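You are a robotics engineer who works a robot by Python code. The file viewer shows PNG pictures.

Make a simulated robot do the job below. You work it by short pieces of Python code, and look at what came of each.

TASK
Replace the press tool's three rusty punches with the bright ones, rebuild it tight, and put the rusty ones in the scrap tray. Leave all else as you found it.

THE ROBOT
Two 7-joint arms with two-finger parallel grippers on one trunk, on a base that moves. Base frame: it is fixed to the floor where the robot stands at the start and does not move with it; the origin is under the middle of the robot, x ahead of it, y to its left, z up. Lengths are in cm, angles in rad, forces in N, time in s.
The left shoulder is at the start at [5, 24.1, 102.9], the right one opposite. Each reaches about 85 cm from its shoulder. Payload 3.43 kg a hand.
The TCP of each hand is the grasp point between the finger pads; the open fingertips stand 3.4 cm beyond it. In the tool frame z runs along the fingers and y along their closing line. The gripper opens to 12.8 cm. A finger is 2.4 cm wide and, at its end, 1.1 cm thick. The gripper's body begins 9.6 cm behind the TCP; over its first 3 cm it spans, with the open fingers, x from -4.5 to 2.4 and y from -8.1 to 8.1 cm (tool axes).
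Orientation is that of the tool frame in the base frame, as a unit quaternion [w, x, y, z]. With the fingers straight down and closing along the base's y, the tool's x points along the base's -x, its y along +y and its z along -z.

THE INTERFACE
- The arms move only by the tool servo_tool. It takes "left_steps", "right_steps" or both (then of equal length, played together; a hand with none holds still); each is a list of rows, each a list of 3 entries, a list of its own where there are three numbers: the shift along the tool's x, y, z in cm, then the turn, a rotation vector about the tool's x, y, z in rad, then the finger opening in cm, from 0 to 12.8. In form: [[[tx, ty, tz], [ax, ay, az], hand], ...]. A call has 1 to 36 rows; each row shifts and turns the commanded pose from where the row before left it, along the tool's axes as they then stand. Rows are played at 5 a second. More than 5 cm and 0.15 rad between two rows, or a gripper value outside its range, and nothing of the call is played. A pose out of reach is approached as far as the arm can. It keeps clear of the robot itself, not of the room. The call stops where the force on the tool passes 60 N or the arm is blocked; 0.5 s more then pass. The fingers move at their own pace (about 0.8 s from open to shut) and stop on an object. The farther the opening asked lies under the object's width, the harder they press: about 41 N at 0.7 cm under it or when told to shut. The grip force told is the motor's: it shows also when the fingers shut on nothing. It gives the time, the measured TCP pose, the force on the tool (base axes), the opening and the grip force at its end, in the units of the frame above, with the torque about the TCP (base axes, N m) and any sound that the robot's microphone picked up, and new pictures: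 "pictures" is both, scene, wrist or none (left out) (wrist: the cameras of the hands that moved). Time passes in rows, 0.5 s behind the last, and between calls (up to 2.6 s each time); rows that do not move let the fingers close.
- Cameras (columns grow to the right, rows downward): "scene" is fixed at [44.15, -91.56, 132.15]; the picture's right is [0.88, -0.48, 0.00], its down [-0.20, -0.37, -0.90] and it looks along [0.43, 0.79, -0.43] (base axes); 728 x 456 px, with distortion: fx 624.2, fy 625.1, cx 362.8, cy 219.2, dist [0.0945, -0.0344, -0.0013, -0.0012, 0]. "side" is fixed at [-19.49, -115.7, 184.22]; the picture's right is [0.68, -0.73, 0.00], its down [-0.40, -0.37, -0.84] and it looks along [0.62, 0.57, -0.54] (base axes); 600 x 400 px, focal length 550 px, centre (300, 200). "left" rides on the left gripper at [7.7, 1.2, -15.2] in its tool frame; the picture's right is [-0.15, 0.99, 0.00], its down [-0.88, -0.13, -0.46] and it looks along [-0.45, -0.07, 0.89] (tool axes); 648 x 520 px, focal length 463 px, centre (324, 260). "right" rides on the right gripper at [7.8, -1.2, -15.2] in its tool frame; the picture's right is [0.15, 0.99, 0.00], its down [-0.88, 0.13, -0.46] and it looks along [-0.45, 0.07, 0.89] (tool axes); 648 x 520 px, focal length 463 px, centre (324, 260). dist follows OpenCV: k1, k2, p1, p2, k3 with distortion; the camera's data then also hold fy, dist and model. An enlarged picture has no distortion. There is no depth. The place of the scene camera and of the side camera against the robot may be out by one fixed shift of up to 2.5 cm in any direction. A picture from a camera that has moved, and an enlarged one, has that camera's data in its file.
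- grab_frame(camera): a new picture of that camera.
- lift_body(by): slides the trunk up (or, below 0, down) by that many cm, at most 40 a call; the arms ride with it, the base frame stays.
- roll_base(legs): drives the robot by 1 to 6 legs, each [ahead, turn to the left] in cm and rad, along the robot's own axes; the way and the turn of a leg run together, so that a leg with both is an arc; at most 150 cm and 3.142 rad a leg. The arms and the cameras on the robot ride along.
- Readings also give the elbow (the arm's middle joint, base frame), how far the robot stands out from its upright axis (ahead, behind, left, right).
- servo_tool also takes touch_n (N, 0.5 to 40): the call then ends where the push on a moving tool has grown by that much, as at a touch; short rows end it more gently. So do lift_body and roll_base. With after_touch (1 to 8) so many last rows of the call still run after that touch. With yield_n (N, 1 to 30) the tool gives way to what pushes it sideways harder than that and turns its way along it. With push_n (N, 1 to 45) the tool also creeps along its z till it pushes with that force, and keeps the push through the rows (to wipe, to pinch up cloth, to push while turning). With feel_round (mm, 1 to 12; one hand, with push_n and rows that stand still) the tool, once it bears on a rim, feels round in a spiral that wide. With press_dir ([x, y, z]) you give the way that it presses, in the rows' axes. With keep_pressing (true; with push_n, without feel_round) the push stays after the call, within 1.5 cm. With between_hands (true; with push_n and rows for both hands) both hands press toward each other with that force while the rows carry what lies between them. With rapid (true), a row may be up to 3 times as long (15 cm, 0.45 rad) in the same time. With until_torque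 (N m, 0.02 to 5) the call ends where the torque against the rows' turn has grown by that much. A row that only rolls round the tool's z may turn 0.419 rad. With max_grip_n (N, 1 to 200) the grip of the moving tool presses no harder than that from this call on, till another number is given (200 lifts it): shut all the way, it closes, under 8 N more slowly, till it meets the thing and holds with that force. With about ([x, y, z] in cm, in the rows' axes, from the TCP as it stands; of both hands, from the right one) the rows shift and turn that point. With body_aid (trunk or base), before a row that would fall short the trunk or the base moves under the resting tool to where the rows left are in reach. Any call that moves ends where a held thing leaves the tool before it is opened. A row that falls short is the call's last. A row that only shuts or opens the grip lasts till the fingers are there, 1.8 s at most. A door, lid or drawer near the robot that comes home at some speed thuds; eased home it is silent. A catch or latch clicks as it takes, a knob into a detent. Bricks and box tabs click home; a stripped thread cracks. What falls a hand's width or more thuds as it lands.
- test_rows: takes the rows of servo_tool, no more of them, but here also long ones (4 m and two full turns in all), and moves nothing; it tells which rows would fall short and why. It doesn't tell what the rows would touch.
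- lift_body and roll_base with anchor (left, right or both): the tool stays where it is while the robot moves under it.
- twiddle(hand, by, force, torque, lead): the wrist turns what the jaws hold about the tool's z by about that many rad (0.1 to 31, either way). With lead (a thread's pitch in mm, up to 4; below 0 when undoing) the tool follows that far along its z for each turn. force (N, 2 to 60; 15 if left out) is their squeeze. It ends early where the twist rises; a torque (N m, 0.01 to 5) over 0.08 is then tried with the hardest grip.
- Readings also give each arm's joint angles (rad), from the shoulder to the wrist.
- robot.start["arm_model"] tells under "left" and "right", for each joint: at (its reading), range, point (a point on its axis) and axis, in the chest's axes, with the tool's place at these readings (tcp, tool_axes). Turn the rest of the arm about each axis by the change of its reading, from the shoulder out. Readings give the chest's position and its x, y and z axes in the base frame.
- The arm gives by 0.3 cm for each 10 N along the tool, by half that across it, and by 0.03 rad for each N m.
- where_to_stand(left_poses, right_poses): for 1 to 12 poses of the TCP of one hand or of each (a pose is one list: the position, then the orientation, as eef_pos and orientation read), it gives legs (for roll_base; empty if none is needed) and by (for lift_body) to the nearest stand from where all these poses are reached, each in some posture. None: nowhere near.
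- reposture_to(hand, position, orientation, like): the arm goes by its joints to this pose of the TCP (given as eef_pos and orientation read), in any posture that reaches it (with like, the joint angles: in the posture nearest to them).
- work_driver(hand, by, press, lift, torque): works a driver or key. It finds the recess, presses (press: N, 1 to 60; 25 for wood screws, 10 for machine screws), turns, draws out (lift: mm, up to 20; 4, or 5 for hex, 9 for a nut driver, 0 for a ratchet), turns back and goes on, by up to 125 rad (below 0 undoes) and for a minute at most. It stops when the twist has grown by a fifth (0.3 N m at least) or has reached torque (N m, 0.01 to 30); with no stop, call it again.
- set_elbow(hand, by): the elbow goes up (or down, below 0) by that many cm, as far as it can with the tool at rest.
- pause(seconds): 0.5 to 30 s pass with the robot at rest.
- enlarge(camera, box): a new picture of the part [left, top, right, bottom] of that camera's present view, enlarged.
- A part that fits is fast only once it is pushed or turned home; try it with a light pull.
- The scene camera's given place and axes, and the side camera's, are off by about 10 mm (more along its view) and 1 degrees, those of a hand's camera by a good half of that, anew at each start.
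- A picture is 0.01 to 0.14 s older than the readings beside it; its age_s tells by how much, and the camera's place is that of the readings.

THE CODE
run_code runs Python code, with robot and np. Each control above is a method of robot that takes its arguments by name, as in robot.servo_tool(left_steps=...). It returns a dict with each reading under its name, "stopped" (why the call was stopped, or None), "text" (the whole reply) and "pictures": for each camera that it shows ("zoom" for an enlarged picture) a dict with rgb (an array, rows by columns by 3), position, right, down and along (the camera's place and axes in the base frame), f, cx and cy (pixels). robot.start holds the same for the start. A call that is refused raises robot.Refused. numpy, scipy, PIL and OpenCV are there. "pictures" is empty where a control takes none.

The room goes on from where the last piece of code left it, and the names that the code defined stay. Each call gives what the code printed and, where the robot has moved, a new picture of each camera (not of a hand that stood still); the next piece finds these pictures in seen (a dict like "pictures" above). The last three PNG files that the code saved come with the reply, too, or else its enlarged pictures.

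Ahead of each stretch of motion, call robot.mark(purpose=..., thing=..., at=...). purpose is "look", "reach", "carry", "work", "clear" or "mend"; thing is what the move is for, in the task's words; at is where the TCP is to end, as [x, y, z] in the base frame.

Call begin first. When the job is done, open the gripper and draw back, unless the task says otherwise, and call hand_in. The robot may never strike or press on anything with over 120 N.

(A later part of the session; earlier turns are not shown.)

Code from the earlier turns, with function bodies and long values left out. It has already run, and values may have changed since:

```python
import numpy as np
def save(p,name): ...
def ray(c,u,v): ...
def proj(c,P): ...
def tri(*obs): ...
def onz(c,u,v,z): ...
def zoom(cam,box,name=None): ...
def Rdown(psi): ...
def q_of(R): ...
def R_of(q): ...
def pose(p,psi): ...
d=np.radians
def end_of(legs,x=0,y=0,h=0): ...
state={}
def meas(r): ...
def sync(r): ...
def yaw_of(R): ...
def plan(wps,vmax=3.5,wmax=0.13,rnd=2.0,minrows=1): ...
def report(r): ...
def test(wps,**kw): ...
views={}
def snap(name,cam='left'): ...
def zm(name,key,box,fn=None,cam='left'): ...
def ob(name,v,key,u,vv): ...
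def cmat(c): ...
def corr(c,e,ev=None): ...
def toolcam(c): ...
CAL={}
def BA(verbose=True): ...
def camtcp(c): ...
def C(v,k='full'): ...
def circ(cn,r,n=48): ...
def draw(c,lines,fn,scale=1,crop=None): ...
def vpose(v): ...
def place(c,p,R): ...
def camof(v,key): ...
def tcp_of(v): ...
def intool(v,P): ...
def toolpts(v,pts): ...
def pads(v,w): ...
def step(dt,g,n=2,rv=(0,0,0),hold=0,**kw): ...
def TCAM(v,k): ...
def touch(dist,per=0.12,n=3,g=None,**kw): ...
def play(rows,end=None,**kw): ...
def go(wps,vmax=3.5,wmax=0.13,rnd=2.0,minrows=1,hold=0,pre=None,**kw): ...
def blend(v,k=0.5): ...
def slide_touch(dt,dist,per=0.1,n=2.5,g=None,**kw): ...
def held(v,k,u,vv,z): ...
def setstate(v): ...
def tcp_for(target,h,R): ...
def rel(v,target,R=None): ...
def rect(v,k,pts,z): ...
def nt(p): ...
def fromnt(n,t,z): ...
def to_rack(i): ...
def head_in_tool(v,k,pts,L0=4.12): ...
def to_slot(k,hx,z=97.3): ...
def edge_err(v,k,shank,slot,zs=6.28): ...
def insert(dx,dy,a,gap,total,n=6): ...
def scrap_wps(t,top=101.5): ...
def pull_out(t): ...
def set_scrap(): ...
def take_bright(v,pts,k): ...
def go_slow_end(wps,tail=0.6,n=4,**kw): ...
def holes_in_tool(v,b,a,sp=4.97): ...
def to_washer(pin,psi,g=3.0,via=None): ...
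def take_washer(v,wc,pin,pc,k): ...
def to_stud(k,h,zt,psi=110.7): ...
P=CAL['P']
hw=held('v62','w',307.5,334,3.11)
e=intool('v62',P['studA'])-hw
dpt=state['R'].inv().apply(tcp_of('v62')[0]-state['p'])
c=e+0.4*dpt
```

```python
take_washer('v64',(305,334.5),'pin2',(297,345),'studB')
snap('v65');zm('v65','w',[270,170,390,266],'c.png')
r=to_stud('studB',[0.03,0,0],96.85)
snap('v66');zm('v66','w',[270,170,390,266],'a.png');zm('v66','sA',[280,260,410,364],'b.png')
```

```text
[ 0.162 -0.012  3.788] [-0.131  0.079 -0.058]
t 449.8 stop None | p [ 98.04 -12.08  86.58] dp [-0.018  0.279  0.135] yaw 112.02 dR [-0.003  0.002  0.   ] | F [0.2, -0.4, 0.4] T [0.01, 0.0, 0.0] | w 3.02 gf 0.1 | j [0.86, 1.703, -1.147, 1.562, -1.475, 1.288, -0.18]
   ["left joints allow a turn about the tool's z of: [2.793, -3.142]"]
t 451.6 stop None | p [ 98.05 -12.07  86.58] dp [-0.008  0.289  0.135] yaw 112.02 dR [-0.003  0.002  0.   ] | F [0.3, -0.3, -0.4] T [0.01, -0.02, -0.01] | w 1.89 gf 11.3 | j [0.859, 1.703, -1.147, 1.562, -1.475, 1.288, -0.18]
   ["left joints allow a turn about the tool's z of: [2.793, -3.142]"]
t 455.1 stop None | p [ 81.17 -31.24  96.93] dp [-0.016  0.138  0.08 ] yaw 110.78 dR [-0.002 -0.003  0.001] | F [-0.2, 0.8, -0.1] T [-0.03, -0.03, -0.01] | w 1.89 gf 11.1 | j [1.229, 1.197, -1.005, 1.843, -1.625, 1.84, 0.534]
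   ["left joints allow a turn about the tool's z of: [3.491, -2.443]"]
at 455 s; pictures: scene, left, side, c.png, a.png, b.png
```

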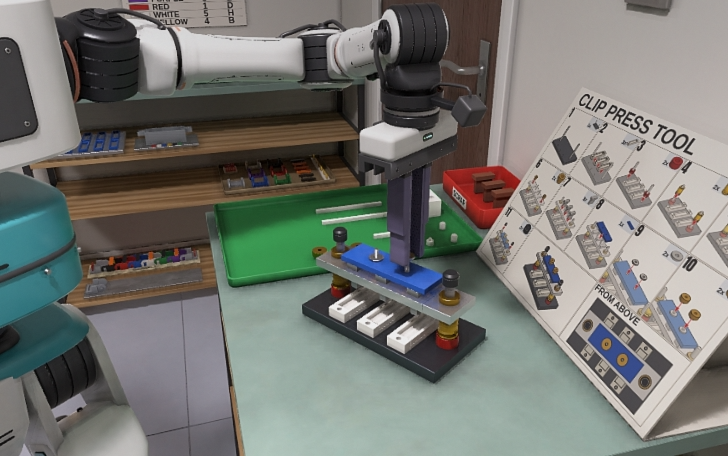

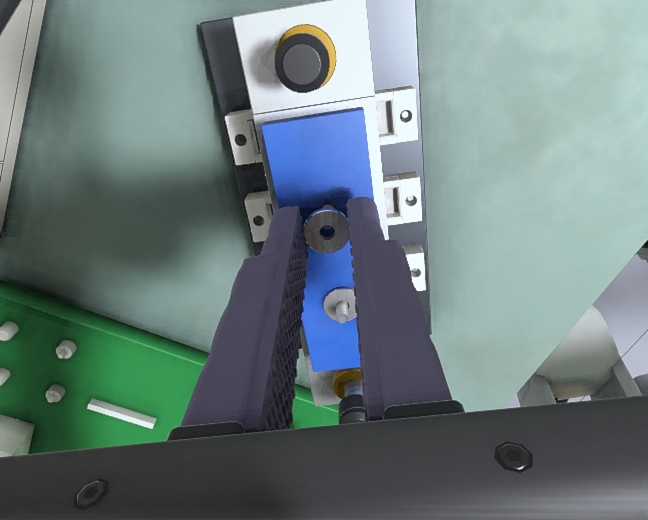

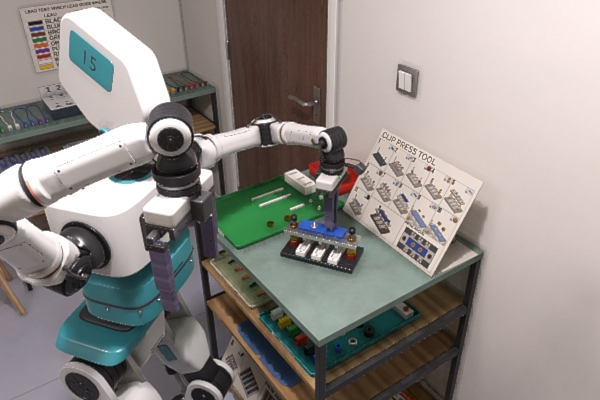

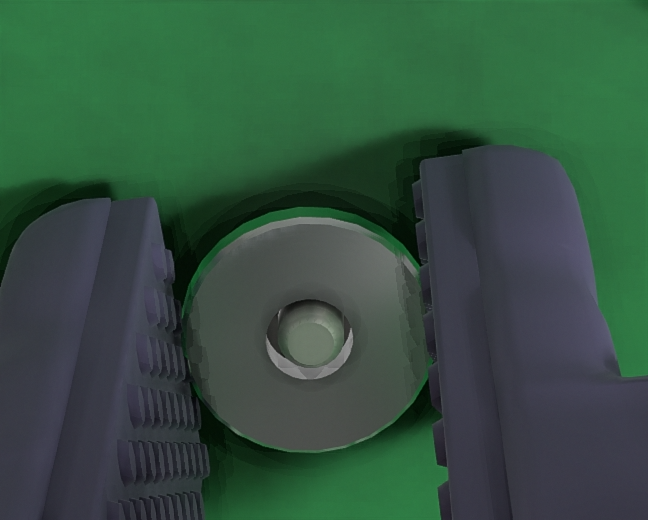

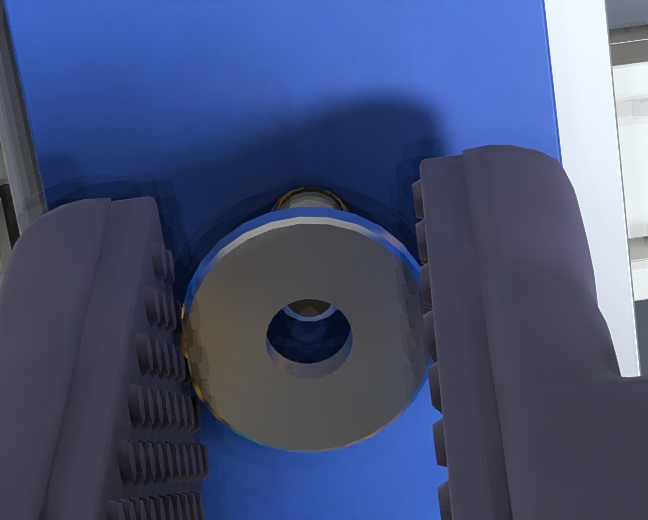

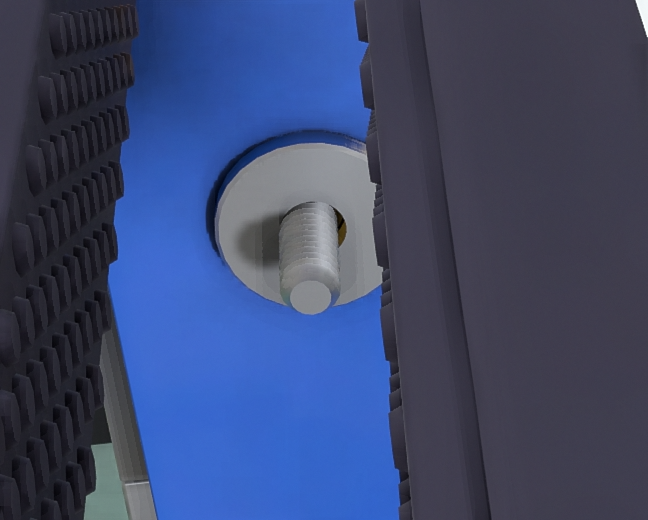

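```python
ob('studB','v66','w',309.5,293.5);ob('studA','v66','sA',310.5,297);BA(False);P=CAL['P']
hw=held('v66','w',308.5,335,3.11);e=intool('v66',P['studB'])-hw;dpt=state['R'].inv().apply(tcp_of('v66')[0]-state['p']);print(hw,e,dpt)
c=e+0.4*dpt
robot.mark(purpose='work',thing='second washer',at=[81.19,-31.41,95.0])
r=insert(c[0],c[1],0,0.35,2.35,n=2.5)
snap('v67');zm('v67','w',[270,170,390,266],'a.png');zm('v67','scene',[335,215,456,290],'c.png',cam='scene')
```

```text
[-0.019 -0.005  3.11 ] [0.1   0.019 0.597] [-0.057 -0.009 -0.006]
t 458.5 stop stopped in row 14 (left hand): the force on the tool changed by as much as was asked; the commanded pose now lies on the row's line, as far along as the tool got | p [ 81.08 -31.28  95.12] dp [-0.119  0.176  0.62 ] yaw 110.78 dR [-0.002 -0.003  0.001] | F [0.3, -0.4, 1.3] T [0.01, -0.03, 0.01] | w 1.89 gf 11.0 | j [1.19, 1.203, -1.019, 1.85, -1.648, 1.792, 0.531]
   ["left joints allow a turn about the tool's z of: [3.491, -2.443]", "stopped in row 14 (left hand): the force on the tool changed by as much as was asked; the commanded pose now lies on the row's line, as far along as the tool got"]
at 458 s; pictures: scene, left, side, a.png, c.png
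```

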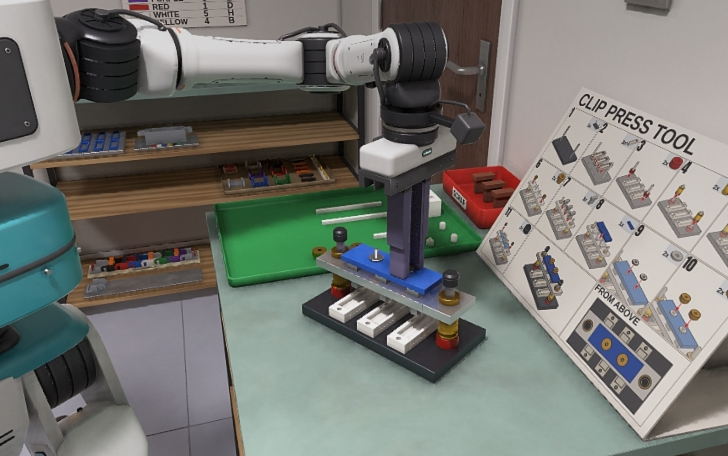

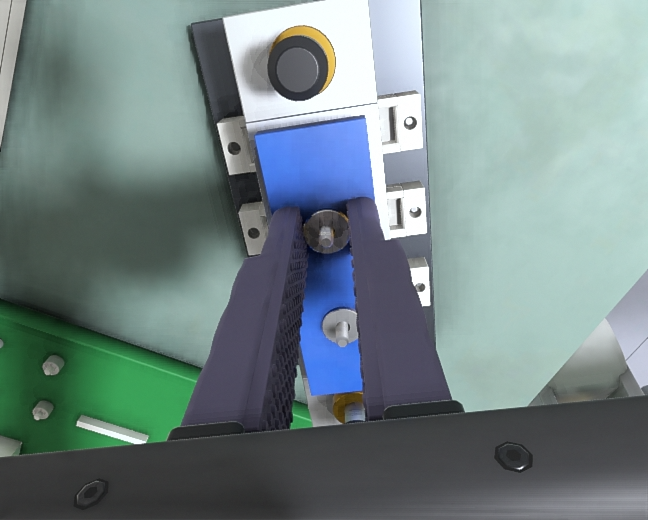

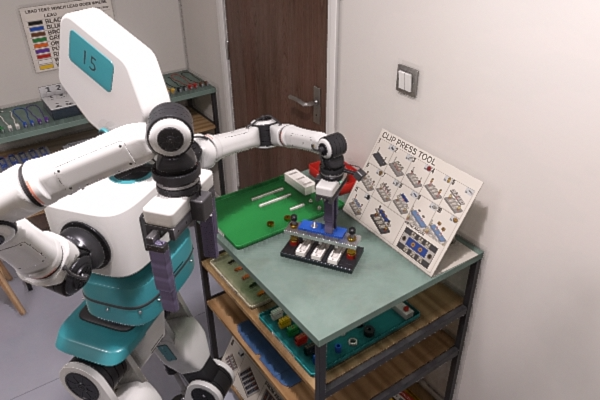

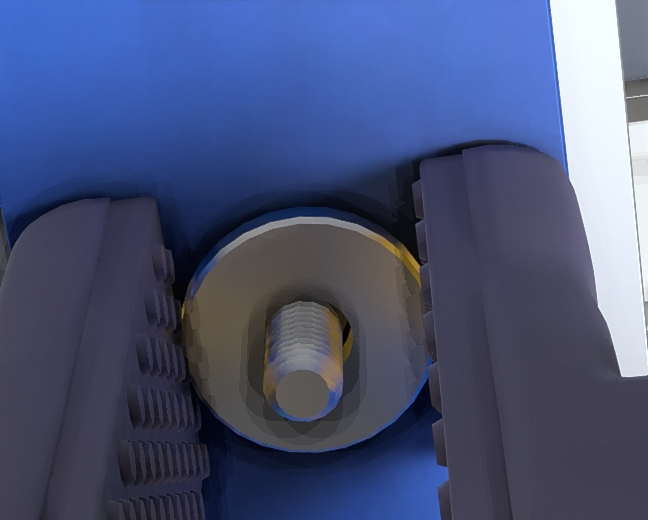

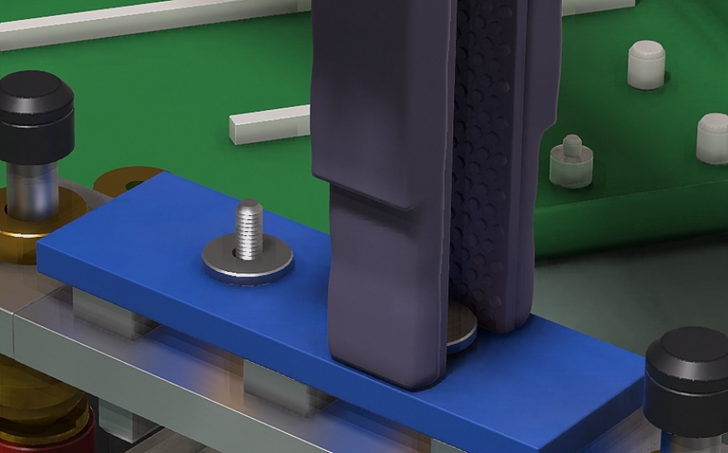

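```python
blend('v67',0.6);P=CAL['P'];print(P['pnutA'],P['pnutB'])
def to_nut(t,psi,via):
    p=state['p'];g=3.7
    robot.mark(purpose='reach',thing='thumb nut',at=[t[0],t[1],85.87])
    state['g']=via
    w=[([p[0],p[1],99.8],None,via),([t[0],t[1]-5,98.8],Rdown(d(psi)),g),([t[0],t[1],91],None,g),([t[0],t[1],87.3],None,g)]
    rows,end=plan(w,rnd=2.5);rows=[[[0,0,0],[0,0,0],via]]+rows+[[[0,0,0.2],[0,0,0],g]]*3
    return play(rows,(end[0]-[0,0,0.6],end[1],g))
r=to_nut([79.78,-7.33],118,3.0)
snap('v68');zm('v68','nut',[250,150,410,278],'a.png');zm('v68','scene',[335,215,456,290],'c.png',cam='scene')
```

```text
[79.742 -7.342 83.681] [85.957 -9.082 83.681]
t 462.6 stop None | p [79.86 -7.28 86.66] dp [ 0.08  0.05 -0.04] yaw 117.99 dR [-0.002  0.001 -0.   ] | F [0.0, 0.0, -0.5] T [0.04, 0.0, 0.02] | w 3.63 gf 0.0 | j [1.094, 2.082, -1.497, 2.337, -1.644, 1.162, 0.335]
   ["left joints allow a turn about the tool's z of: [3.316, -2.618]"]
at 463 s; pictures: scene, left, side, a.png, c.png
```

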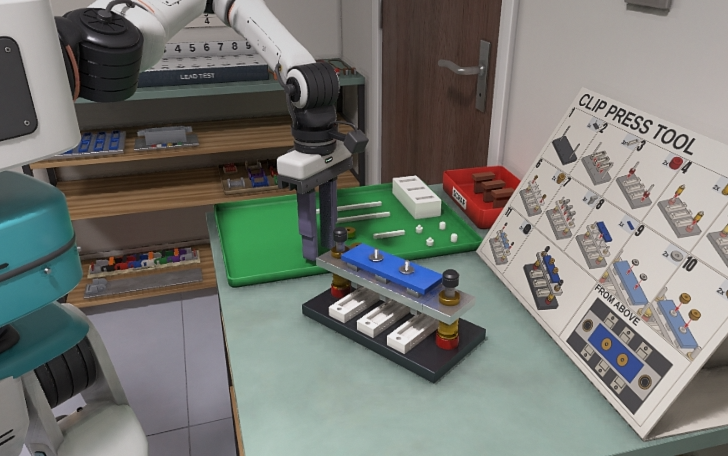

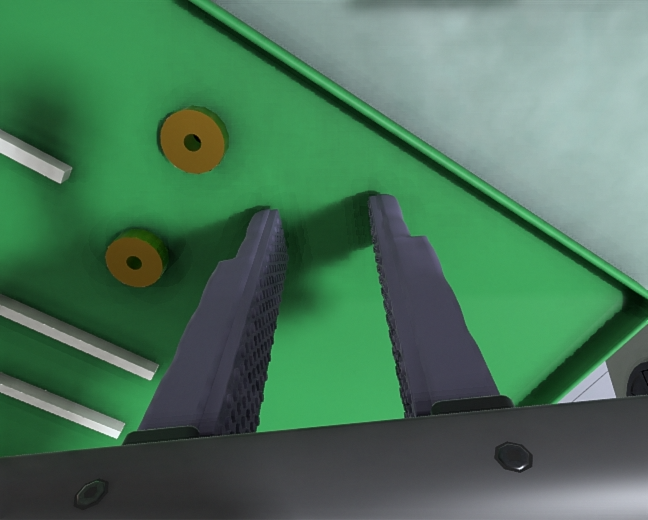

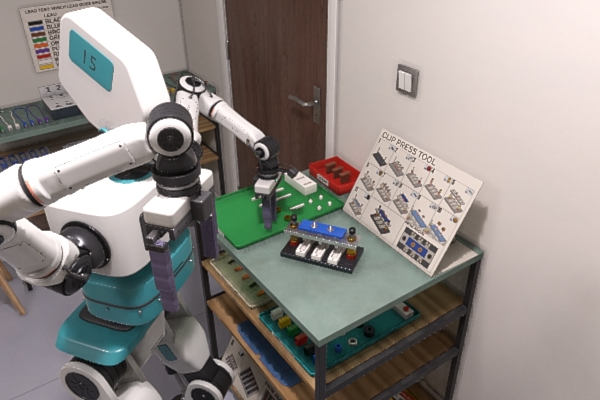

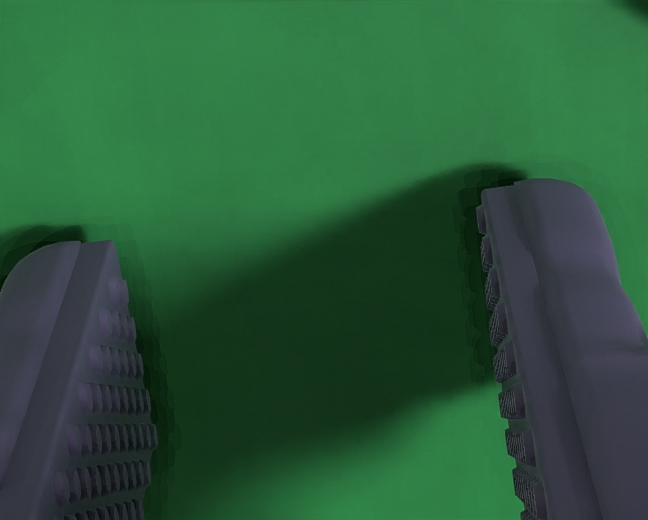

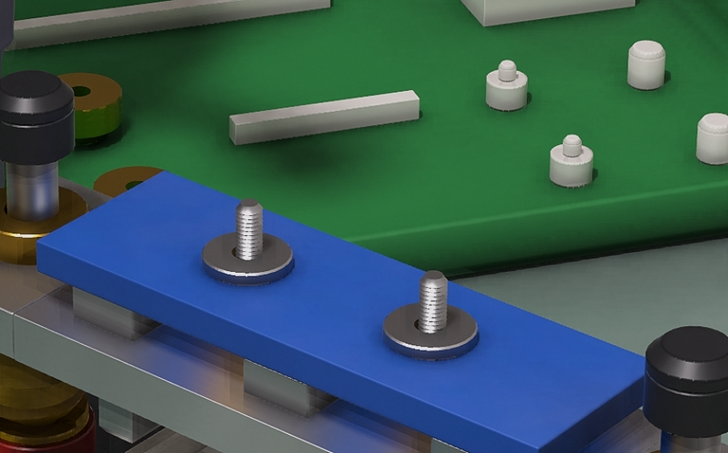

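```python
print(state['last']['text'])
zm('v68','nA',[80,205,200,301],'a.png');zm('v68','nB',[135,90,255,186],'b.png');zm('v68','scene2',[310,205,400,265],'c.png',cam='scene')
```

```text
clock: 462.6
left_eef_pos: [79.86, -7.28, 86.66]
left_orientation: [0.001, 0.857, -0.515, 0.0]
left_wrist_force: [0.0, 0.0, -0.5]
left_wrist_torque: [0.04, 0.0, 0.02]
left_gripper_width: 3.63
left_grasp_force: 0.0
left_joint angles: [1.094, 2.082, -1.497, 2.337, -1.644, 1.162, 0.335]
left_elbow: [73.71, 19.32, 122.4]
right_eef_pos: [18.86, -54.09, 128.0]
right_orientation: [0.0, 0.54, 0.842, 0.0]
right_wrist_force: [-0.4, -0.2, 0.5]
right_wrist_torque: [0.02, 0.0, 0.0]
right_gripper_width: 12.76
right_grasp_force: 0.1
right_joint angles: [-0.227, 2.499, 0.745, 1.459, -0.661, 1.892, -2.621]
right_elbow: [-3.07, -36.91, 140.69]
left joints allow a turn about the tool's z of: [3.316, -2.618]
trunk travel left (down, up): [-33.1, 7.0]
robot x, y, heading: [29.22, -8.33, -1.138]
stands out: [41.7, 28.0, 57.7, 49.0]
chest position: [29.36, -8.46, 116.0]
chest axes: [[0.4179, -0.9085, 0.0], [0.9085, 0.4179, 0.0], [0.0, 0.0, 1.0]]
at 463 s; pictures: a.png, b.png, c.png
```

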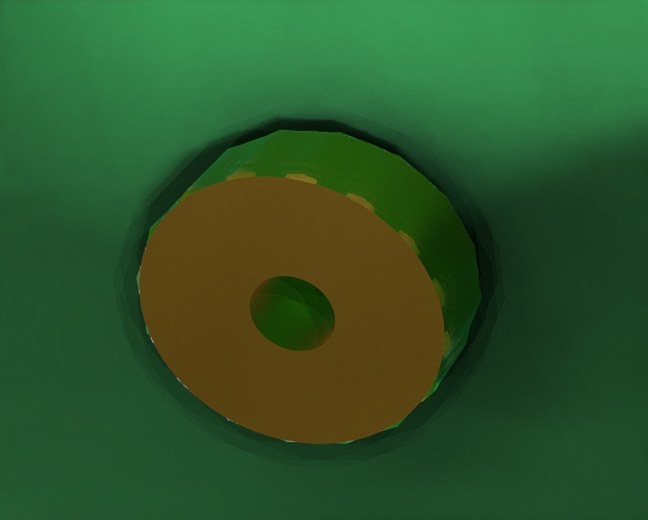

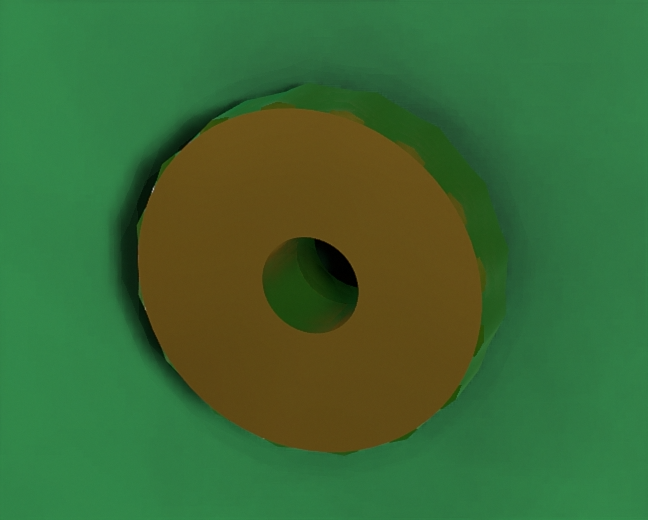

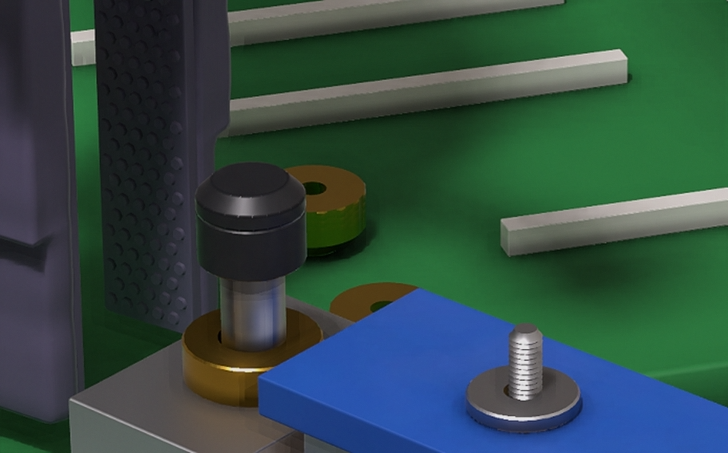

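```python
ob('pnutB','v68','nB',310.5,285);BA(False);P=CAL['P']
nA2=onz(C('v68','nA'),292.5,313,83.72);cS=corr(views['v68']['z']['scene2'],CAL['es'])
print(nA2,tri((C('v68','nA'),292.5,313),(cS,311,188)),P['pnutB'])
robot.mark(purpose='mend',thing='thumb nut',at=[nA2[0],nA2[1],85.87])
p=state['p']
r=go_slow_end([([p[0]+0.5,p[1]+0.3,89.2],None,3.7),([nA2[0],nA2[1],89.6],Rdown(d(112)),3.7),([nA2[0],nA2[1],87.5],None,3.7)],vmax=2.5,rnd=1.2,tail=0.5,n=3)
snap('v69');zm('v69','nut',[250,150,410,278],'a.png')
```

```text
[87.269 -3.131 83.72 ] (array([87.294, -3.026, 83.574]), array([0.018, 0.018])) [85.982 -9.094 83.725]
t 465.0 stop None | p [87.34 -3.22 87.48] dp [ 0.071 -0.089 -0.02 ] yaw 112.17 dR [0.002 0.003 0.003] | F [-0.4, -0.2, 0.5] T [0.0, 0.0, -0.04] | w 3.63 gf 0.0 | j [1.119, 2.124, -1.506, 2.08, -1.517, 1.18, -0.093]
   ["left joints allow a turn about the tool's z of: [2.793, -3.142]"]
at 465 s; pictures: scene, left, side, a.png
```

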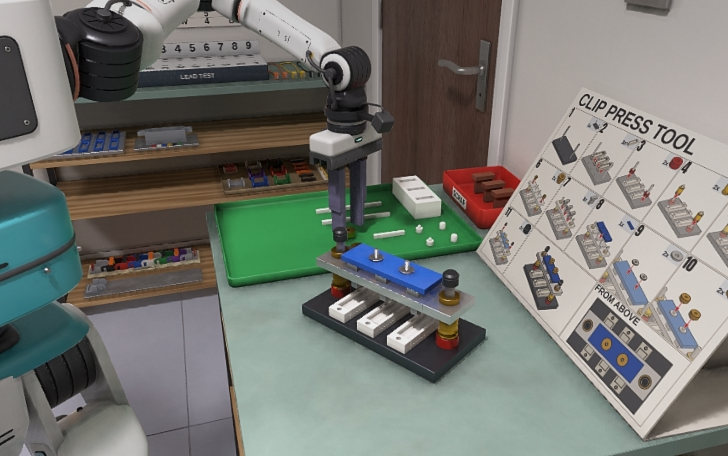

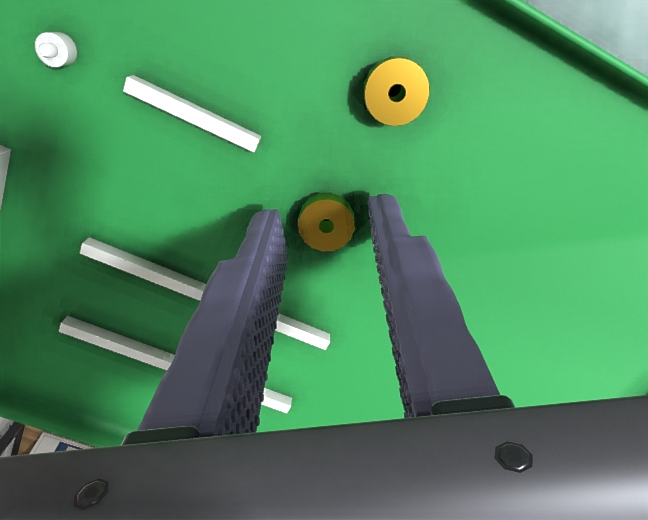

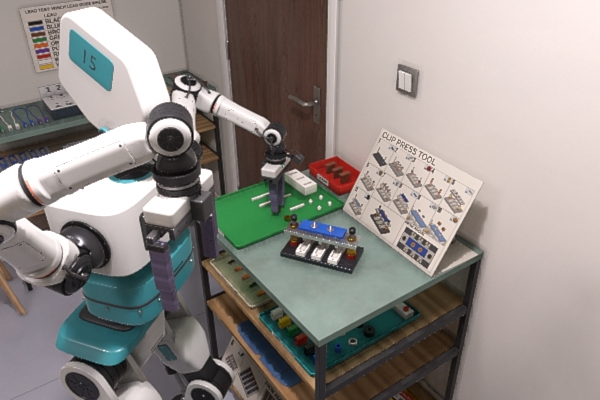

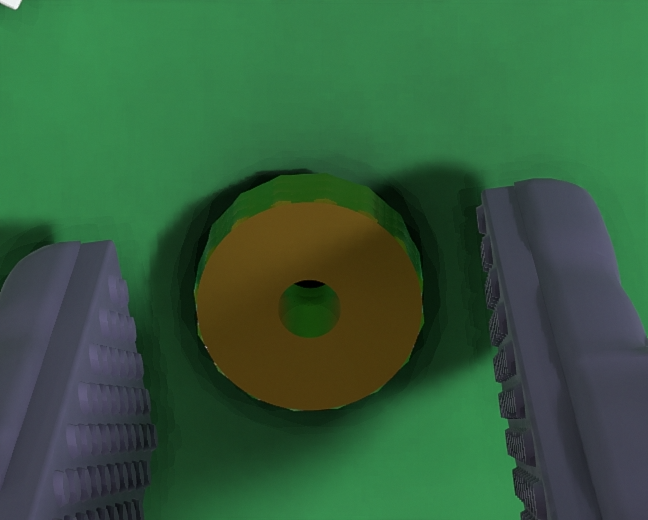

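```python
def take_nut(v,c0,k):
    e=intool(v,onz(C(v,'nut'),*c0,83.75));dpt=state['R'].inv().apply(tcp_of(v)[0]-state['p']);print(e,dpt)
    c=e+0.4*dpt
    r=step([c[0],c[1],c[2]-2.12],3.6,n=4)
    r=step([0,0,0],0,n=1,hold=1,max_grip_n=20)
    assert 2.25<r['left_gripper_width']<2.55
    t=CAL['P'][k];robot.mark(purpose='carry',thing='thumb nut',at=[t[0],t[1],95.8])
take_nut('v69',(309.5,308.5),'studA')
snap('v70');zm('v70','nut',[270,190,390,286],'a.png')
```

```text
[-0.013 -0.04   3.745] [0.085 0.076 0.005]
t 466.0 stop None | p [87.25 -3.21 85.81] dp [-0.036 -0.063 -0.063] yaw 112.02 dR [0.002 0.003 0.   ] | F [0.4, -0.3, -0.1] T [-0.01, -0.03, 0.02] | w 3.63 gf 0.1 | j [1.134, 2.098, -1.567, 2.065, -1.552, 1.141, -0.082]
   ["left joints allow a turn about the tool's z of: [2.793, -2.967]"]
t 467.4 stop None | p [87.25 -3.2  85.8 ] dp [-0.036 -0.053 -0.073] yaw 112.02 dR [0.004 0.002 0.   ] | F [1.1, -0.1, 0.1] T [-0.01, -0.02, 0.0] | w 2.34 gf 19.4 | j [1.133, 2.096, -1.567, 2.065, -1.552, 1.141, -0.08]
   ["left joints allow a turn about the tool's z of: [2.793, -2.967]"]
at 467 s; pictures: scene, left, side, a.png
```

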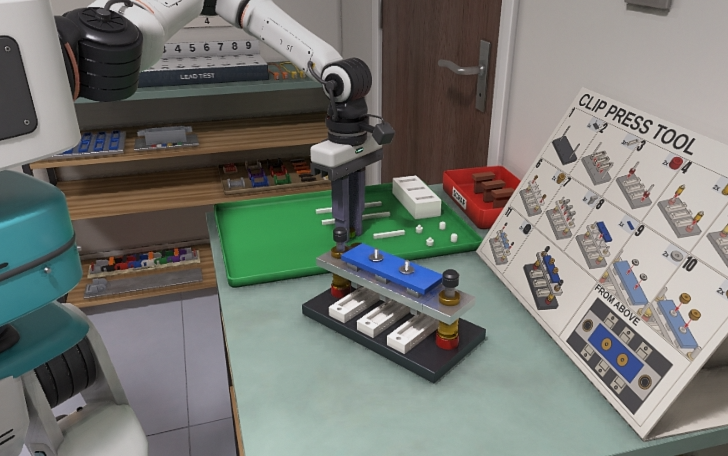

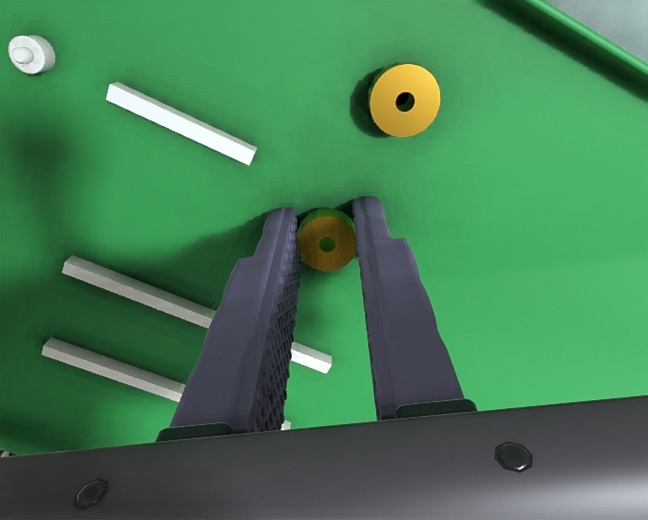

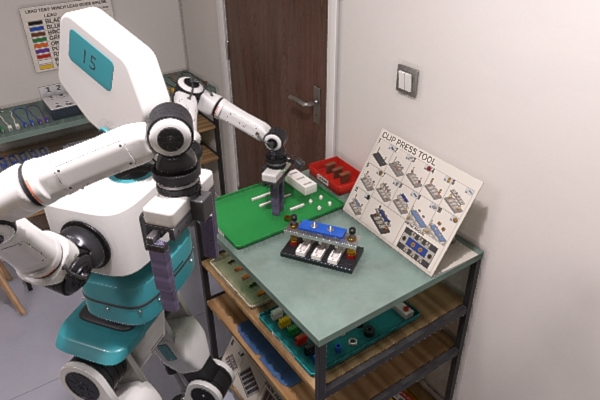

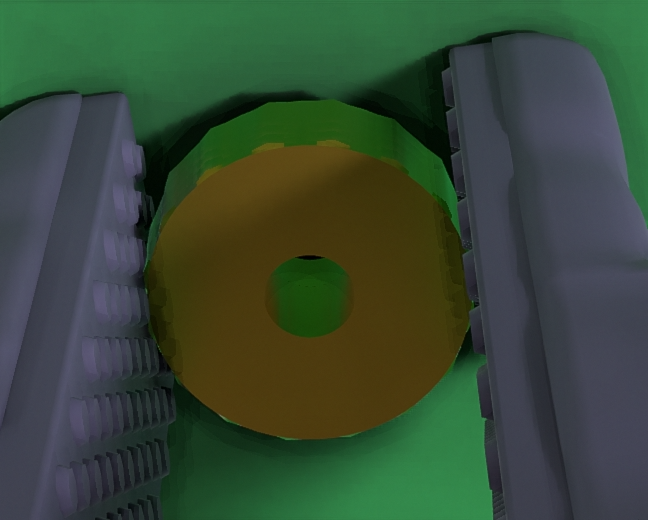

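```python
hn=held('v70','nut',309.5,296,2.03);print(hn)
r=to_stud('studA',hn,96.95)
snap('v71');zm('v71','nut',[270,190,390,286],'a.png');zm('v71','sB',[250,50,380,154],'b.png');zm('v71','scene',[335,215,456,290],'c.png',cam='scene');zm('v71','cap',[280,270,420,382])
```

```text
[-0.106 -0.001  2.03 ]
t 470.9 stop None | p [ 79.52 -26.92  96.93] dp [ 0.051 -0.07  -0.02 ] yaw 110.78 dR [-0.    -0.     0.001] | F [0.1, 0.6, -0.5] T [0.04, -0.01, 0.01] | w 2.34 gf 18.9 | j [1.161, 1.347, -0.963, 2.021, -1.559, 1.794, 0.579]
   ["left joints allow a turn about the tool's z of: [3.491, -2.269]"]
at 471 s; pictures: scene, left, side, a.png, b.png, c.png
```

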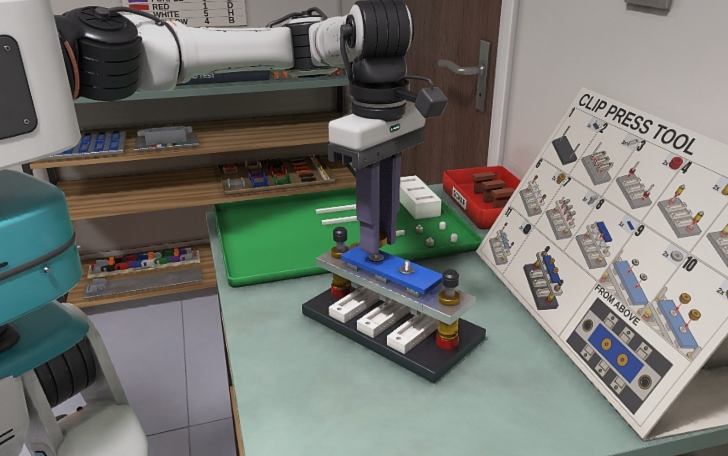

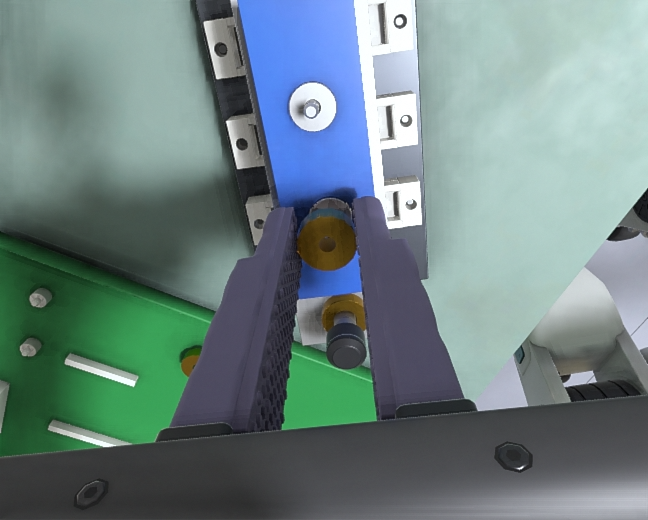

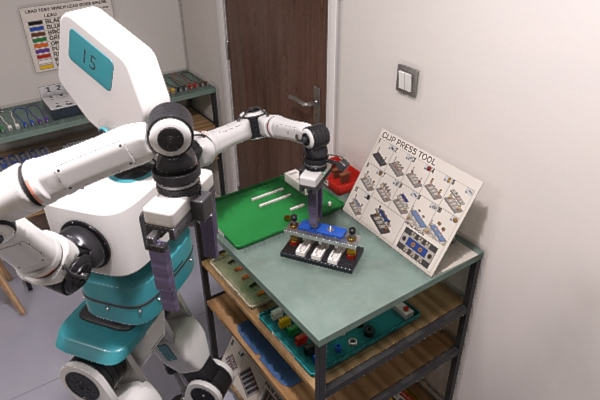

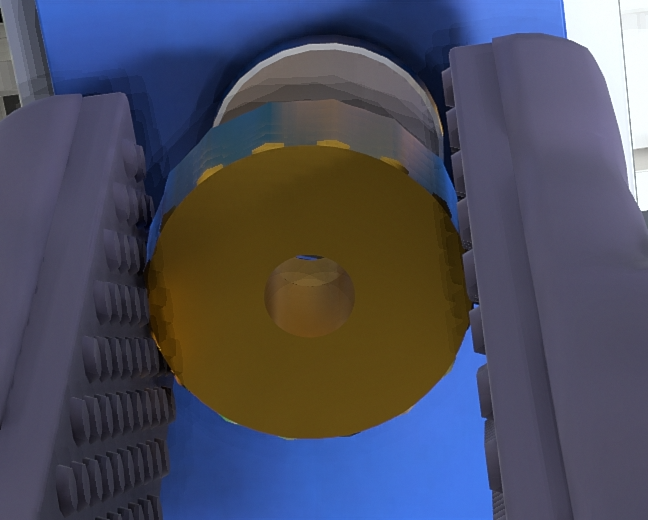

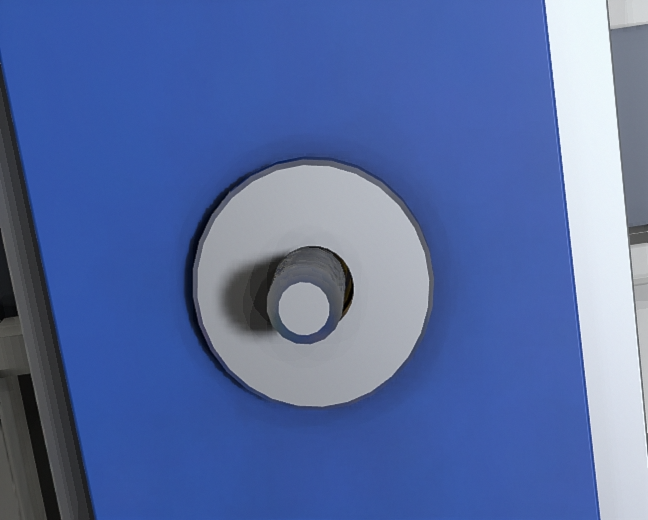

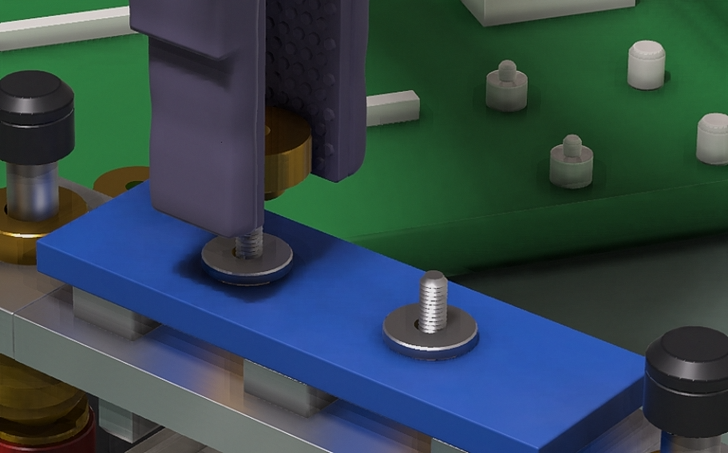

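```python
save(views['v71']['z']['cap'],'a.png')
ob('studB','v71','sB',304,308)
BA(False);P=CAL['P']
hn=held('v71','nut',310,296,2.03);e=intool('v71',P['studA'])-hn;dpt=state['R'].inv().apply(tcp_of('v71')[0]-state['p']);print(hn,e,dpt,proj(C('v71','cap'),P['capA']))
```

```text
[-0.107  0.003  2.03 ] [-0.076  0.049  1.727] [ 0.08  -0.057  0.04 ] [312.282 406.617]
at 471 s; pictures: a.png
```

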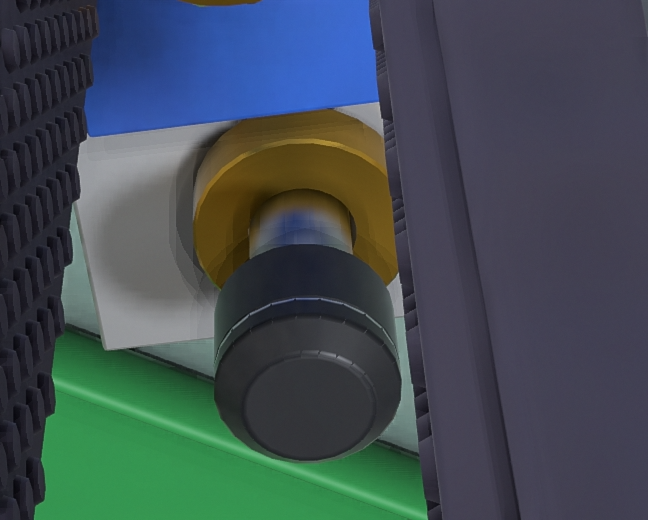

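```python
ob('capA','v71','cap',309.5,405);BA(False);P=CAL['P']
hn=held('v71','nut',310,296,2.03);e=intool('v71',P['studA'])-hn;dpt=state['R'].inv().apply(tcp_of('v71')[0]-state['p']);print(hn,e,dpt)
c=e+0.4*dpt
robot.mark(purpose='work',thing='thumb nut',at=[79.45,-26.8,95.35])
r=slide_touch(c,1.7,per=0.1,n=4)
snap('v72');zm('v72','nut',[270,190,390,286],'a.png');zm('v72','scene',[335,215,456,290],'c.png',cam='scene')
```

```text
[-0.107  0.003  2.03 ] [-0.079  0.039  1.754] [ 0.082 -0.048  0.015]
t 473.9 stop stopped in row 13 (left hand): the force on the tool changed by as much as was asked; the commanded pose now lies on the row's line, as far along as the tool got | p [ 79.53 -26.8   95.86] dp [0.096 0.014 0.61 ] yaw 110.78 dR [-0.001  0.003  0.001] | F [0.2, 0.5, -0.4] T [0.01, 0.03, 0.02] | w 2.34 gf 19.6 | j [1.134, 1.354, -0.976, 2.028, -1.576, 1.761, 0.578]
   ["left joints allow a turn about the tool's z of: [3.491, -2.269]", "stopped in row 13 (left hand): the force on the tool changed by as much as was asked; the commanded pose now lies on the row's line, as far along as the tool got"]
at 474 s; pictures: scene, left, side, a.png, c.png
```

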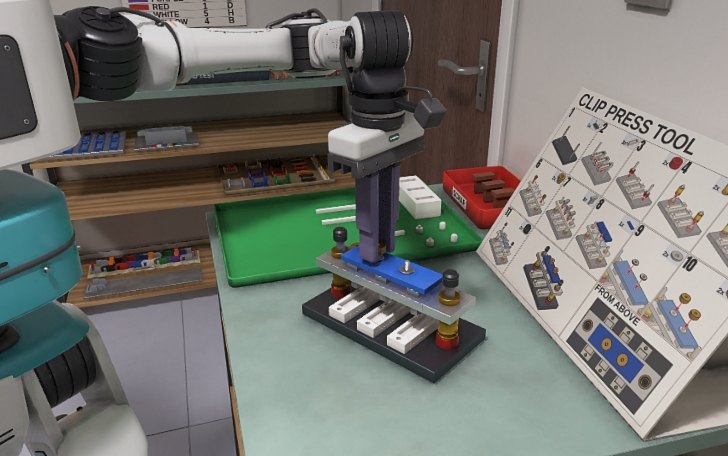

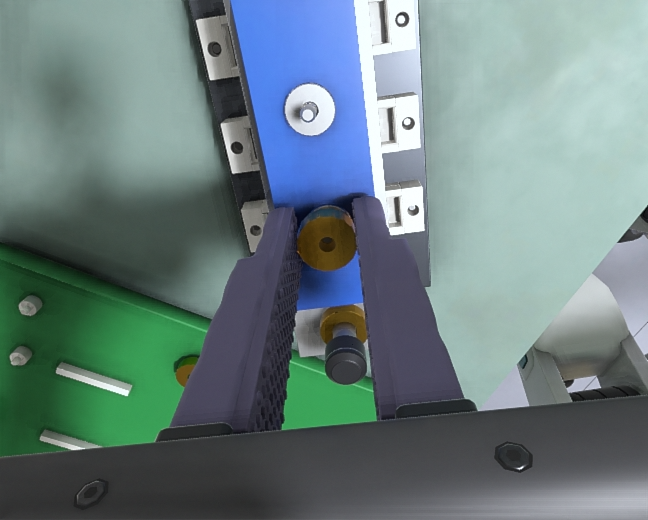

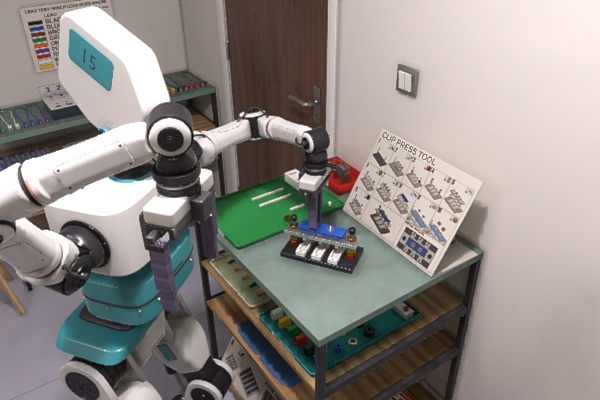

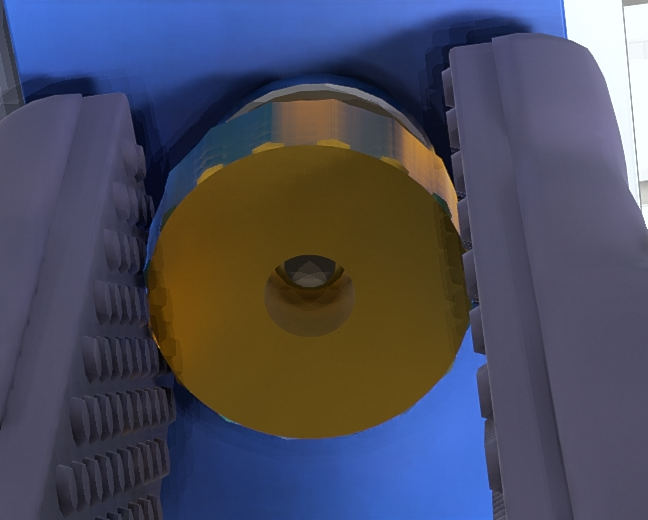

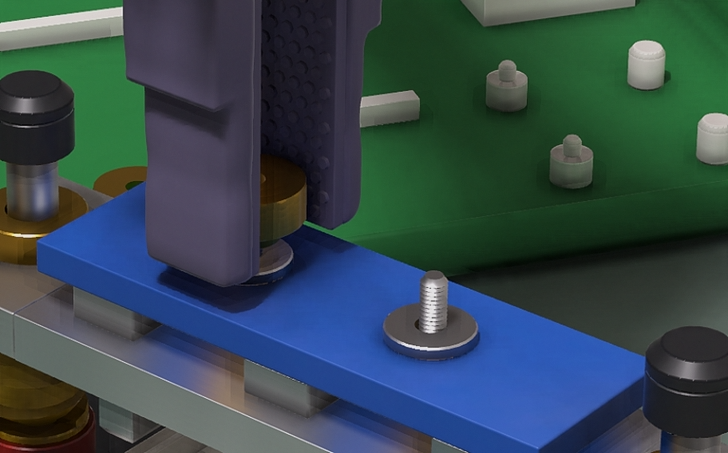

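```python
r=robot.twiddle(hand='left',by=31,force=15,torque=0.33,lead=1.0);report(r);sync(r);state['g']=r['left_gripper_width']
snap('v73');zm('v73','nut',[250,150,410,278],'a.png');zm('v73','scene',[335,215,456,290],'c.png',cam='scene')
```

```text
t 534.5 stop None | p [ 79.42 -26.7   95.45] dp [-0.014  0.114 -0.41 ] yaw -69.89 dR [-0.007 -0.01   3.131] | F [-0.3, 0.7, -0.1] T [-0.01, 0.02, 0.02] | w 3.77 gf 0.1 | j [0.852, 1.288, -0.651, 2.035, -1.646, 1.857, -2.571]
   ['fingers rolled: 18.85', 'strokes: 7']
at 535 s; pictures: scene, left, side, a.png, c.png
```

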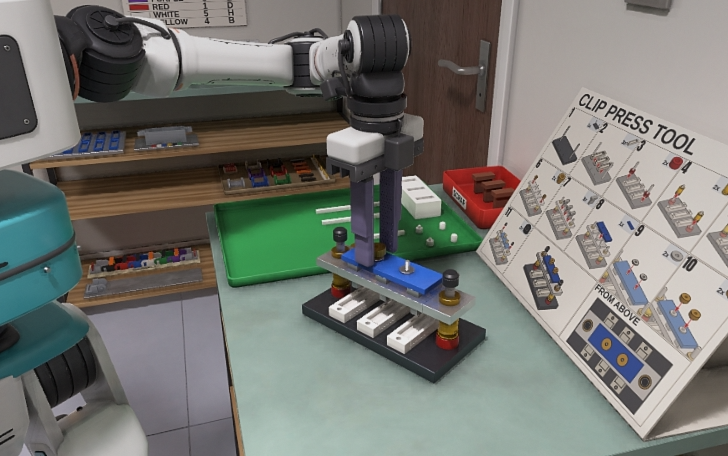

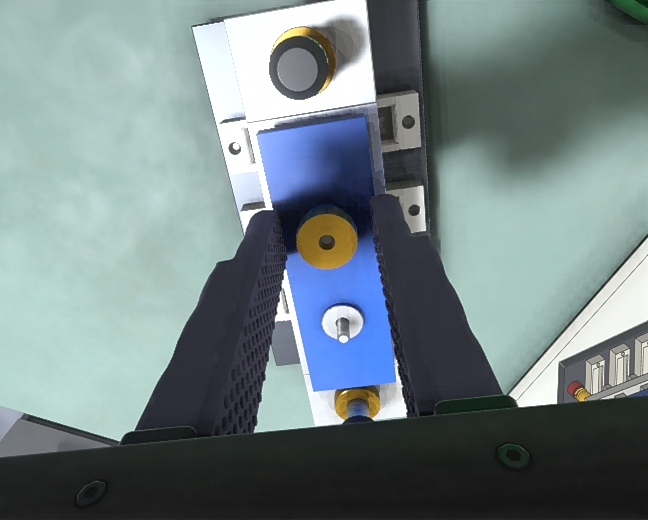

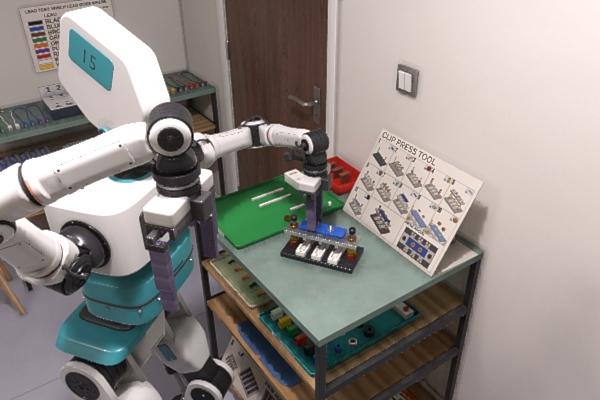

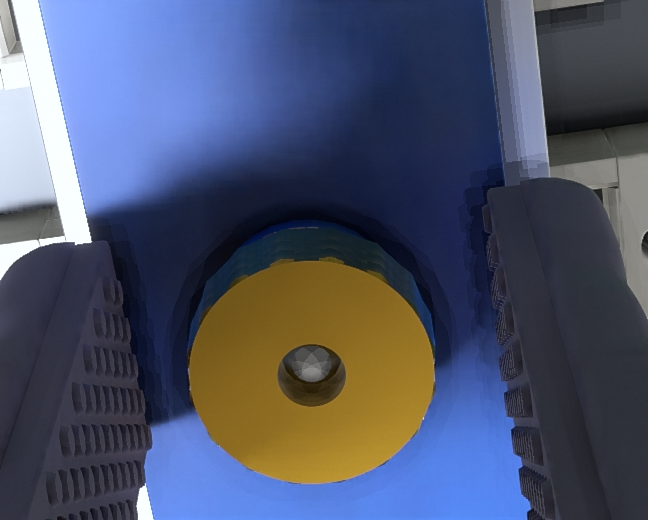

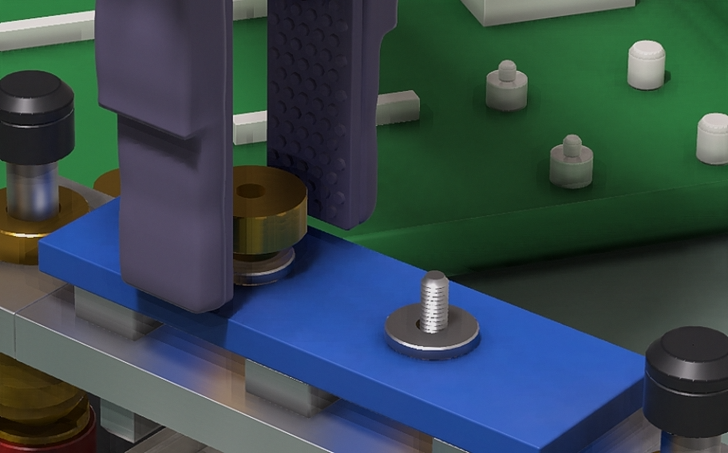

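```python
r=robot.twiddle(hand='left',by=14,force=15,torque=0.33,lead=1.0);report(r);sync(r);state['g']=r['left_gripper_width']
snap('v74');zm('v74','nut',[250,150,410,278],'a.png');zm('v74','scene',[335,215,456,290],'c.png',cam='scene')
```

```text
t 588.2 stop the twist at the wrist rose to the torque asked for | p [ 79.45 -26.71  95.36] dp [ 0.03 -0.01 -0.09] yaw 62.77 dR [-0.015 -0.023  2.315] | F [-0.2, -0.4, -0.6] T [0.02, -0.01, -0.02] | w 3.73 gf 0.0 | j [0.808, 1.265, -0.597, 2.035, -1.665, 1.883, -0.258]
   ['fingers rolled: 6.981', 'strokes: 6', 'stopped: the twist at the wrist rose to the torque asked for']
at 588 s; pictures: scene, left, side, a.png, c.png
```

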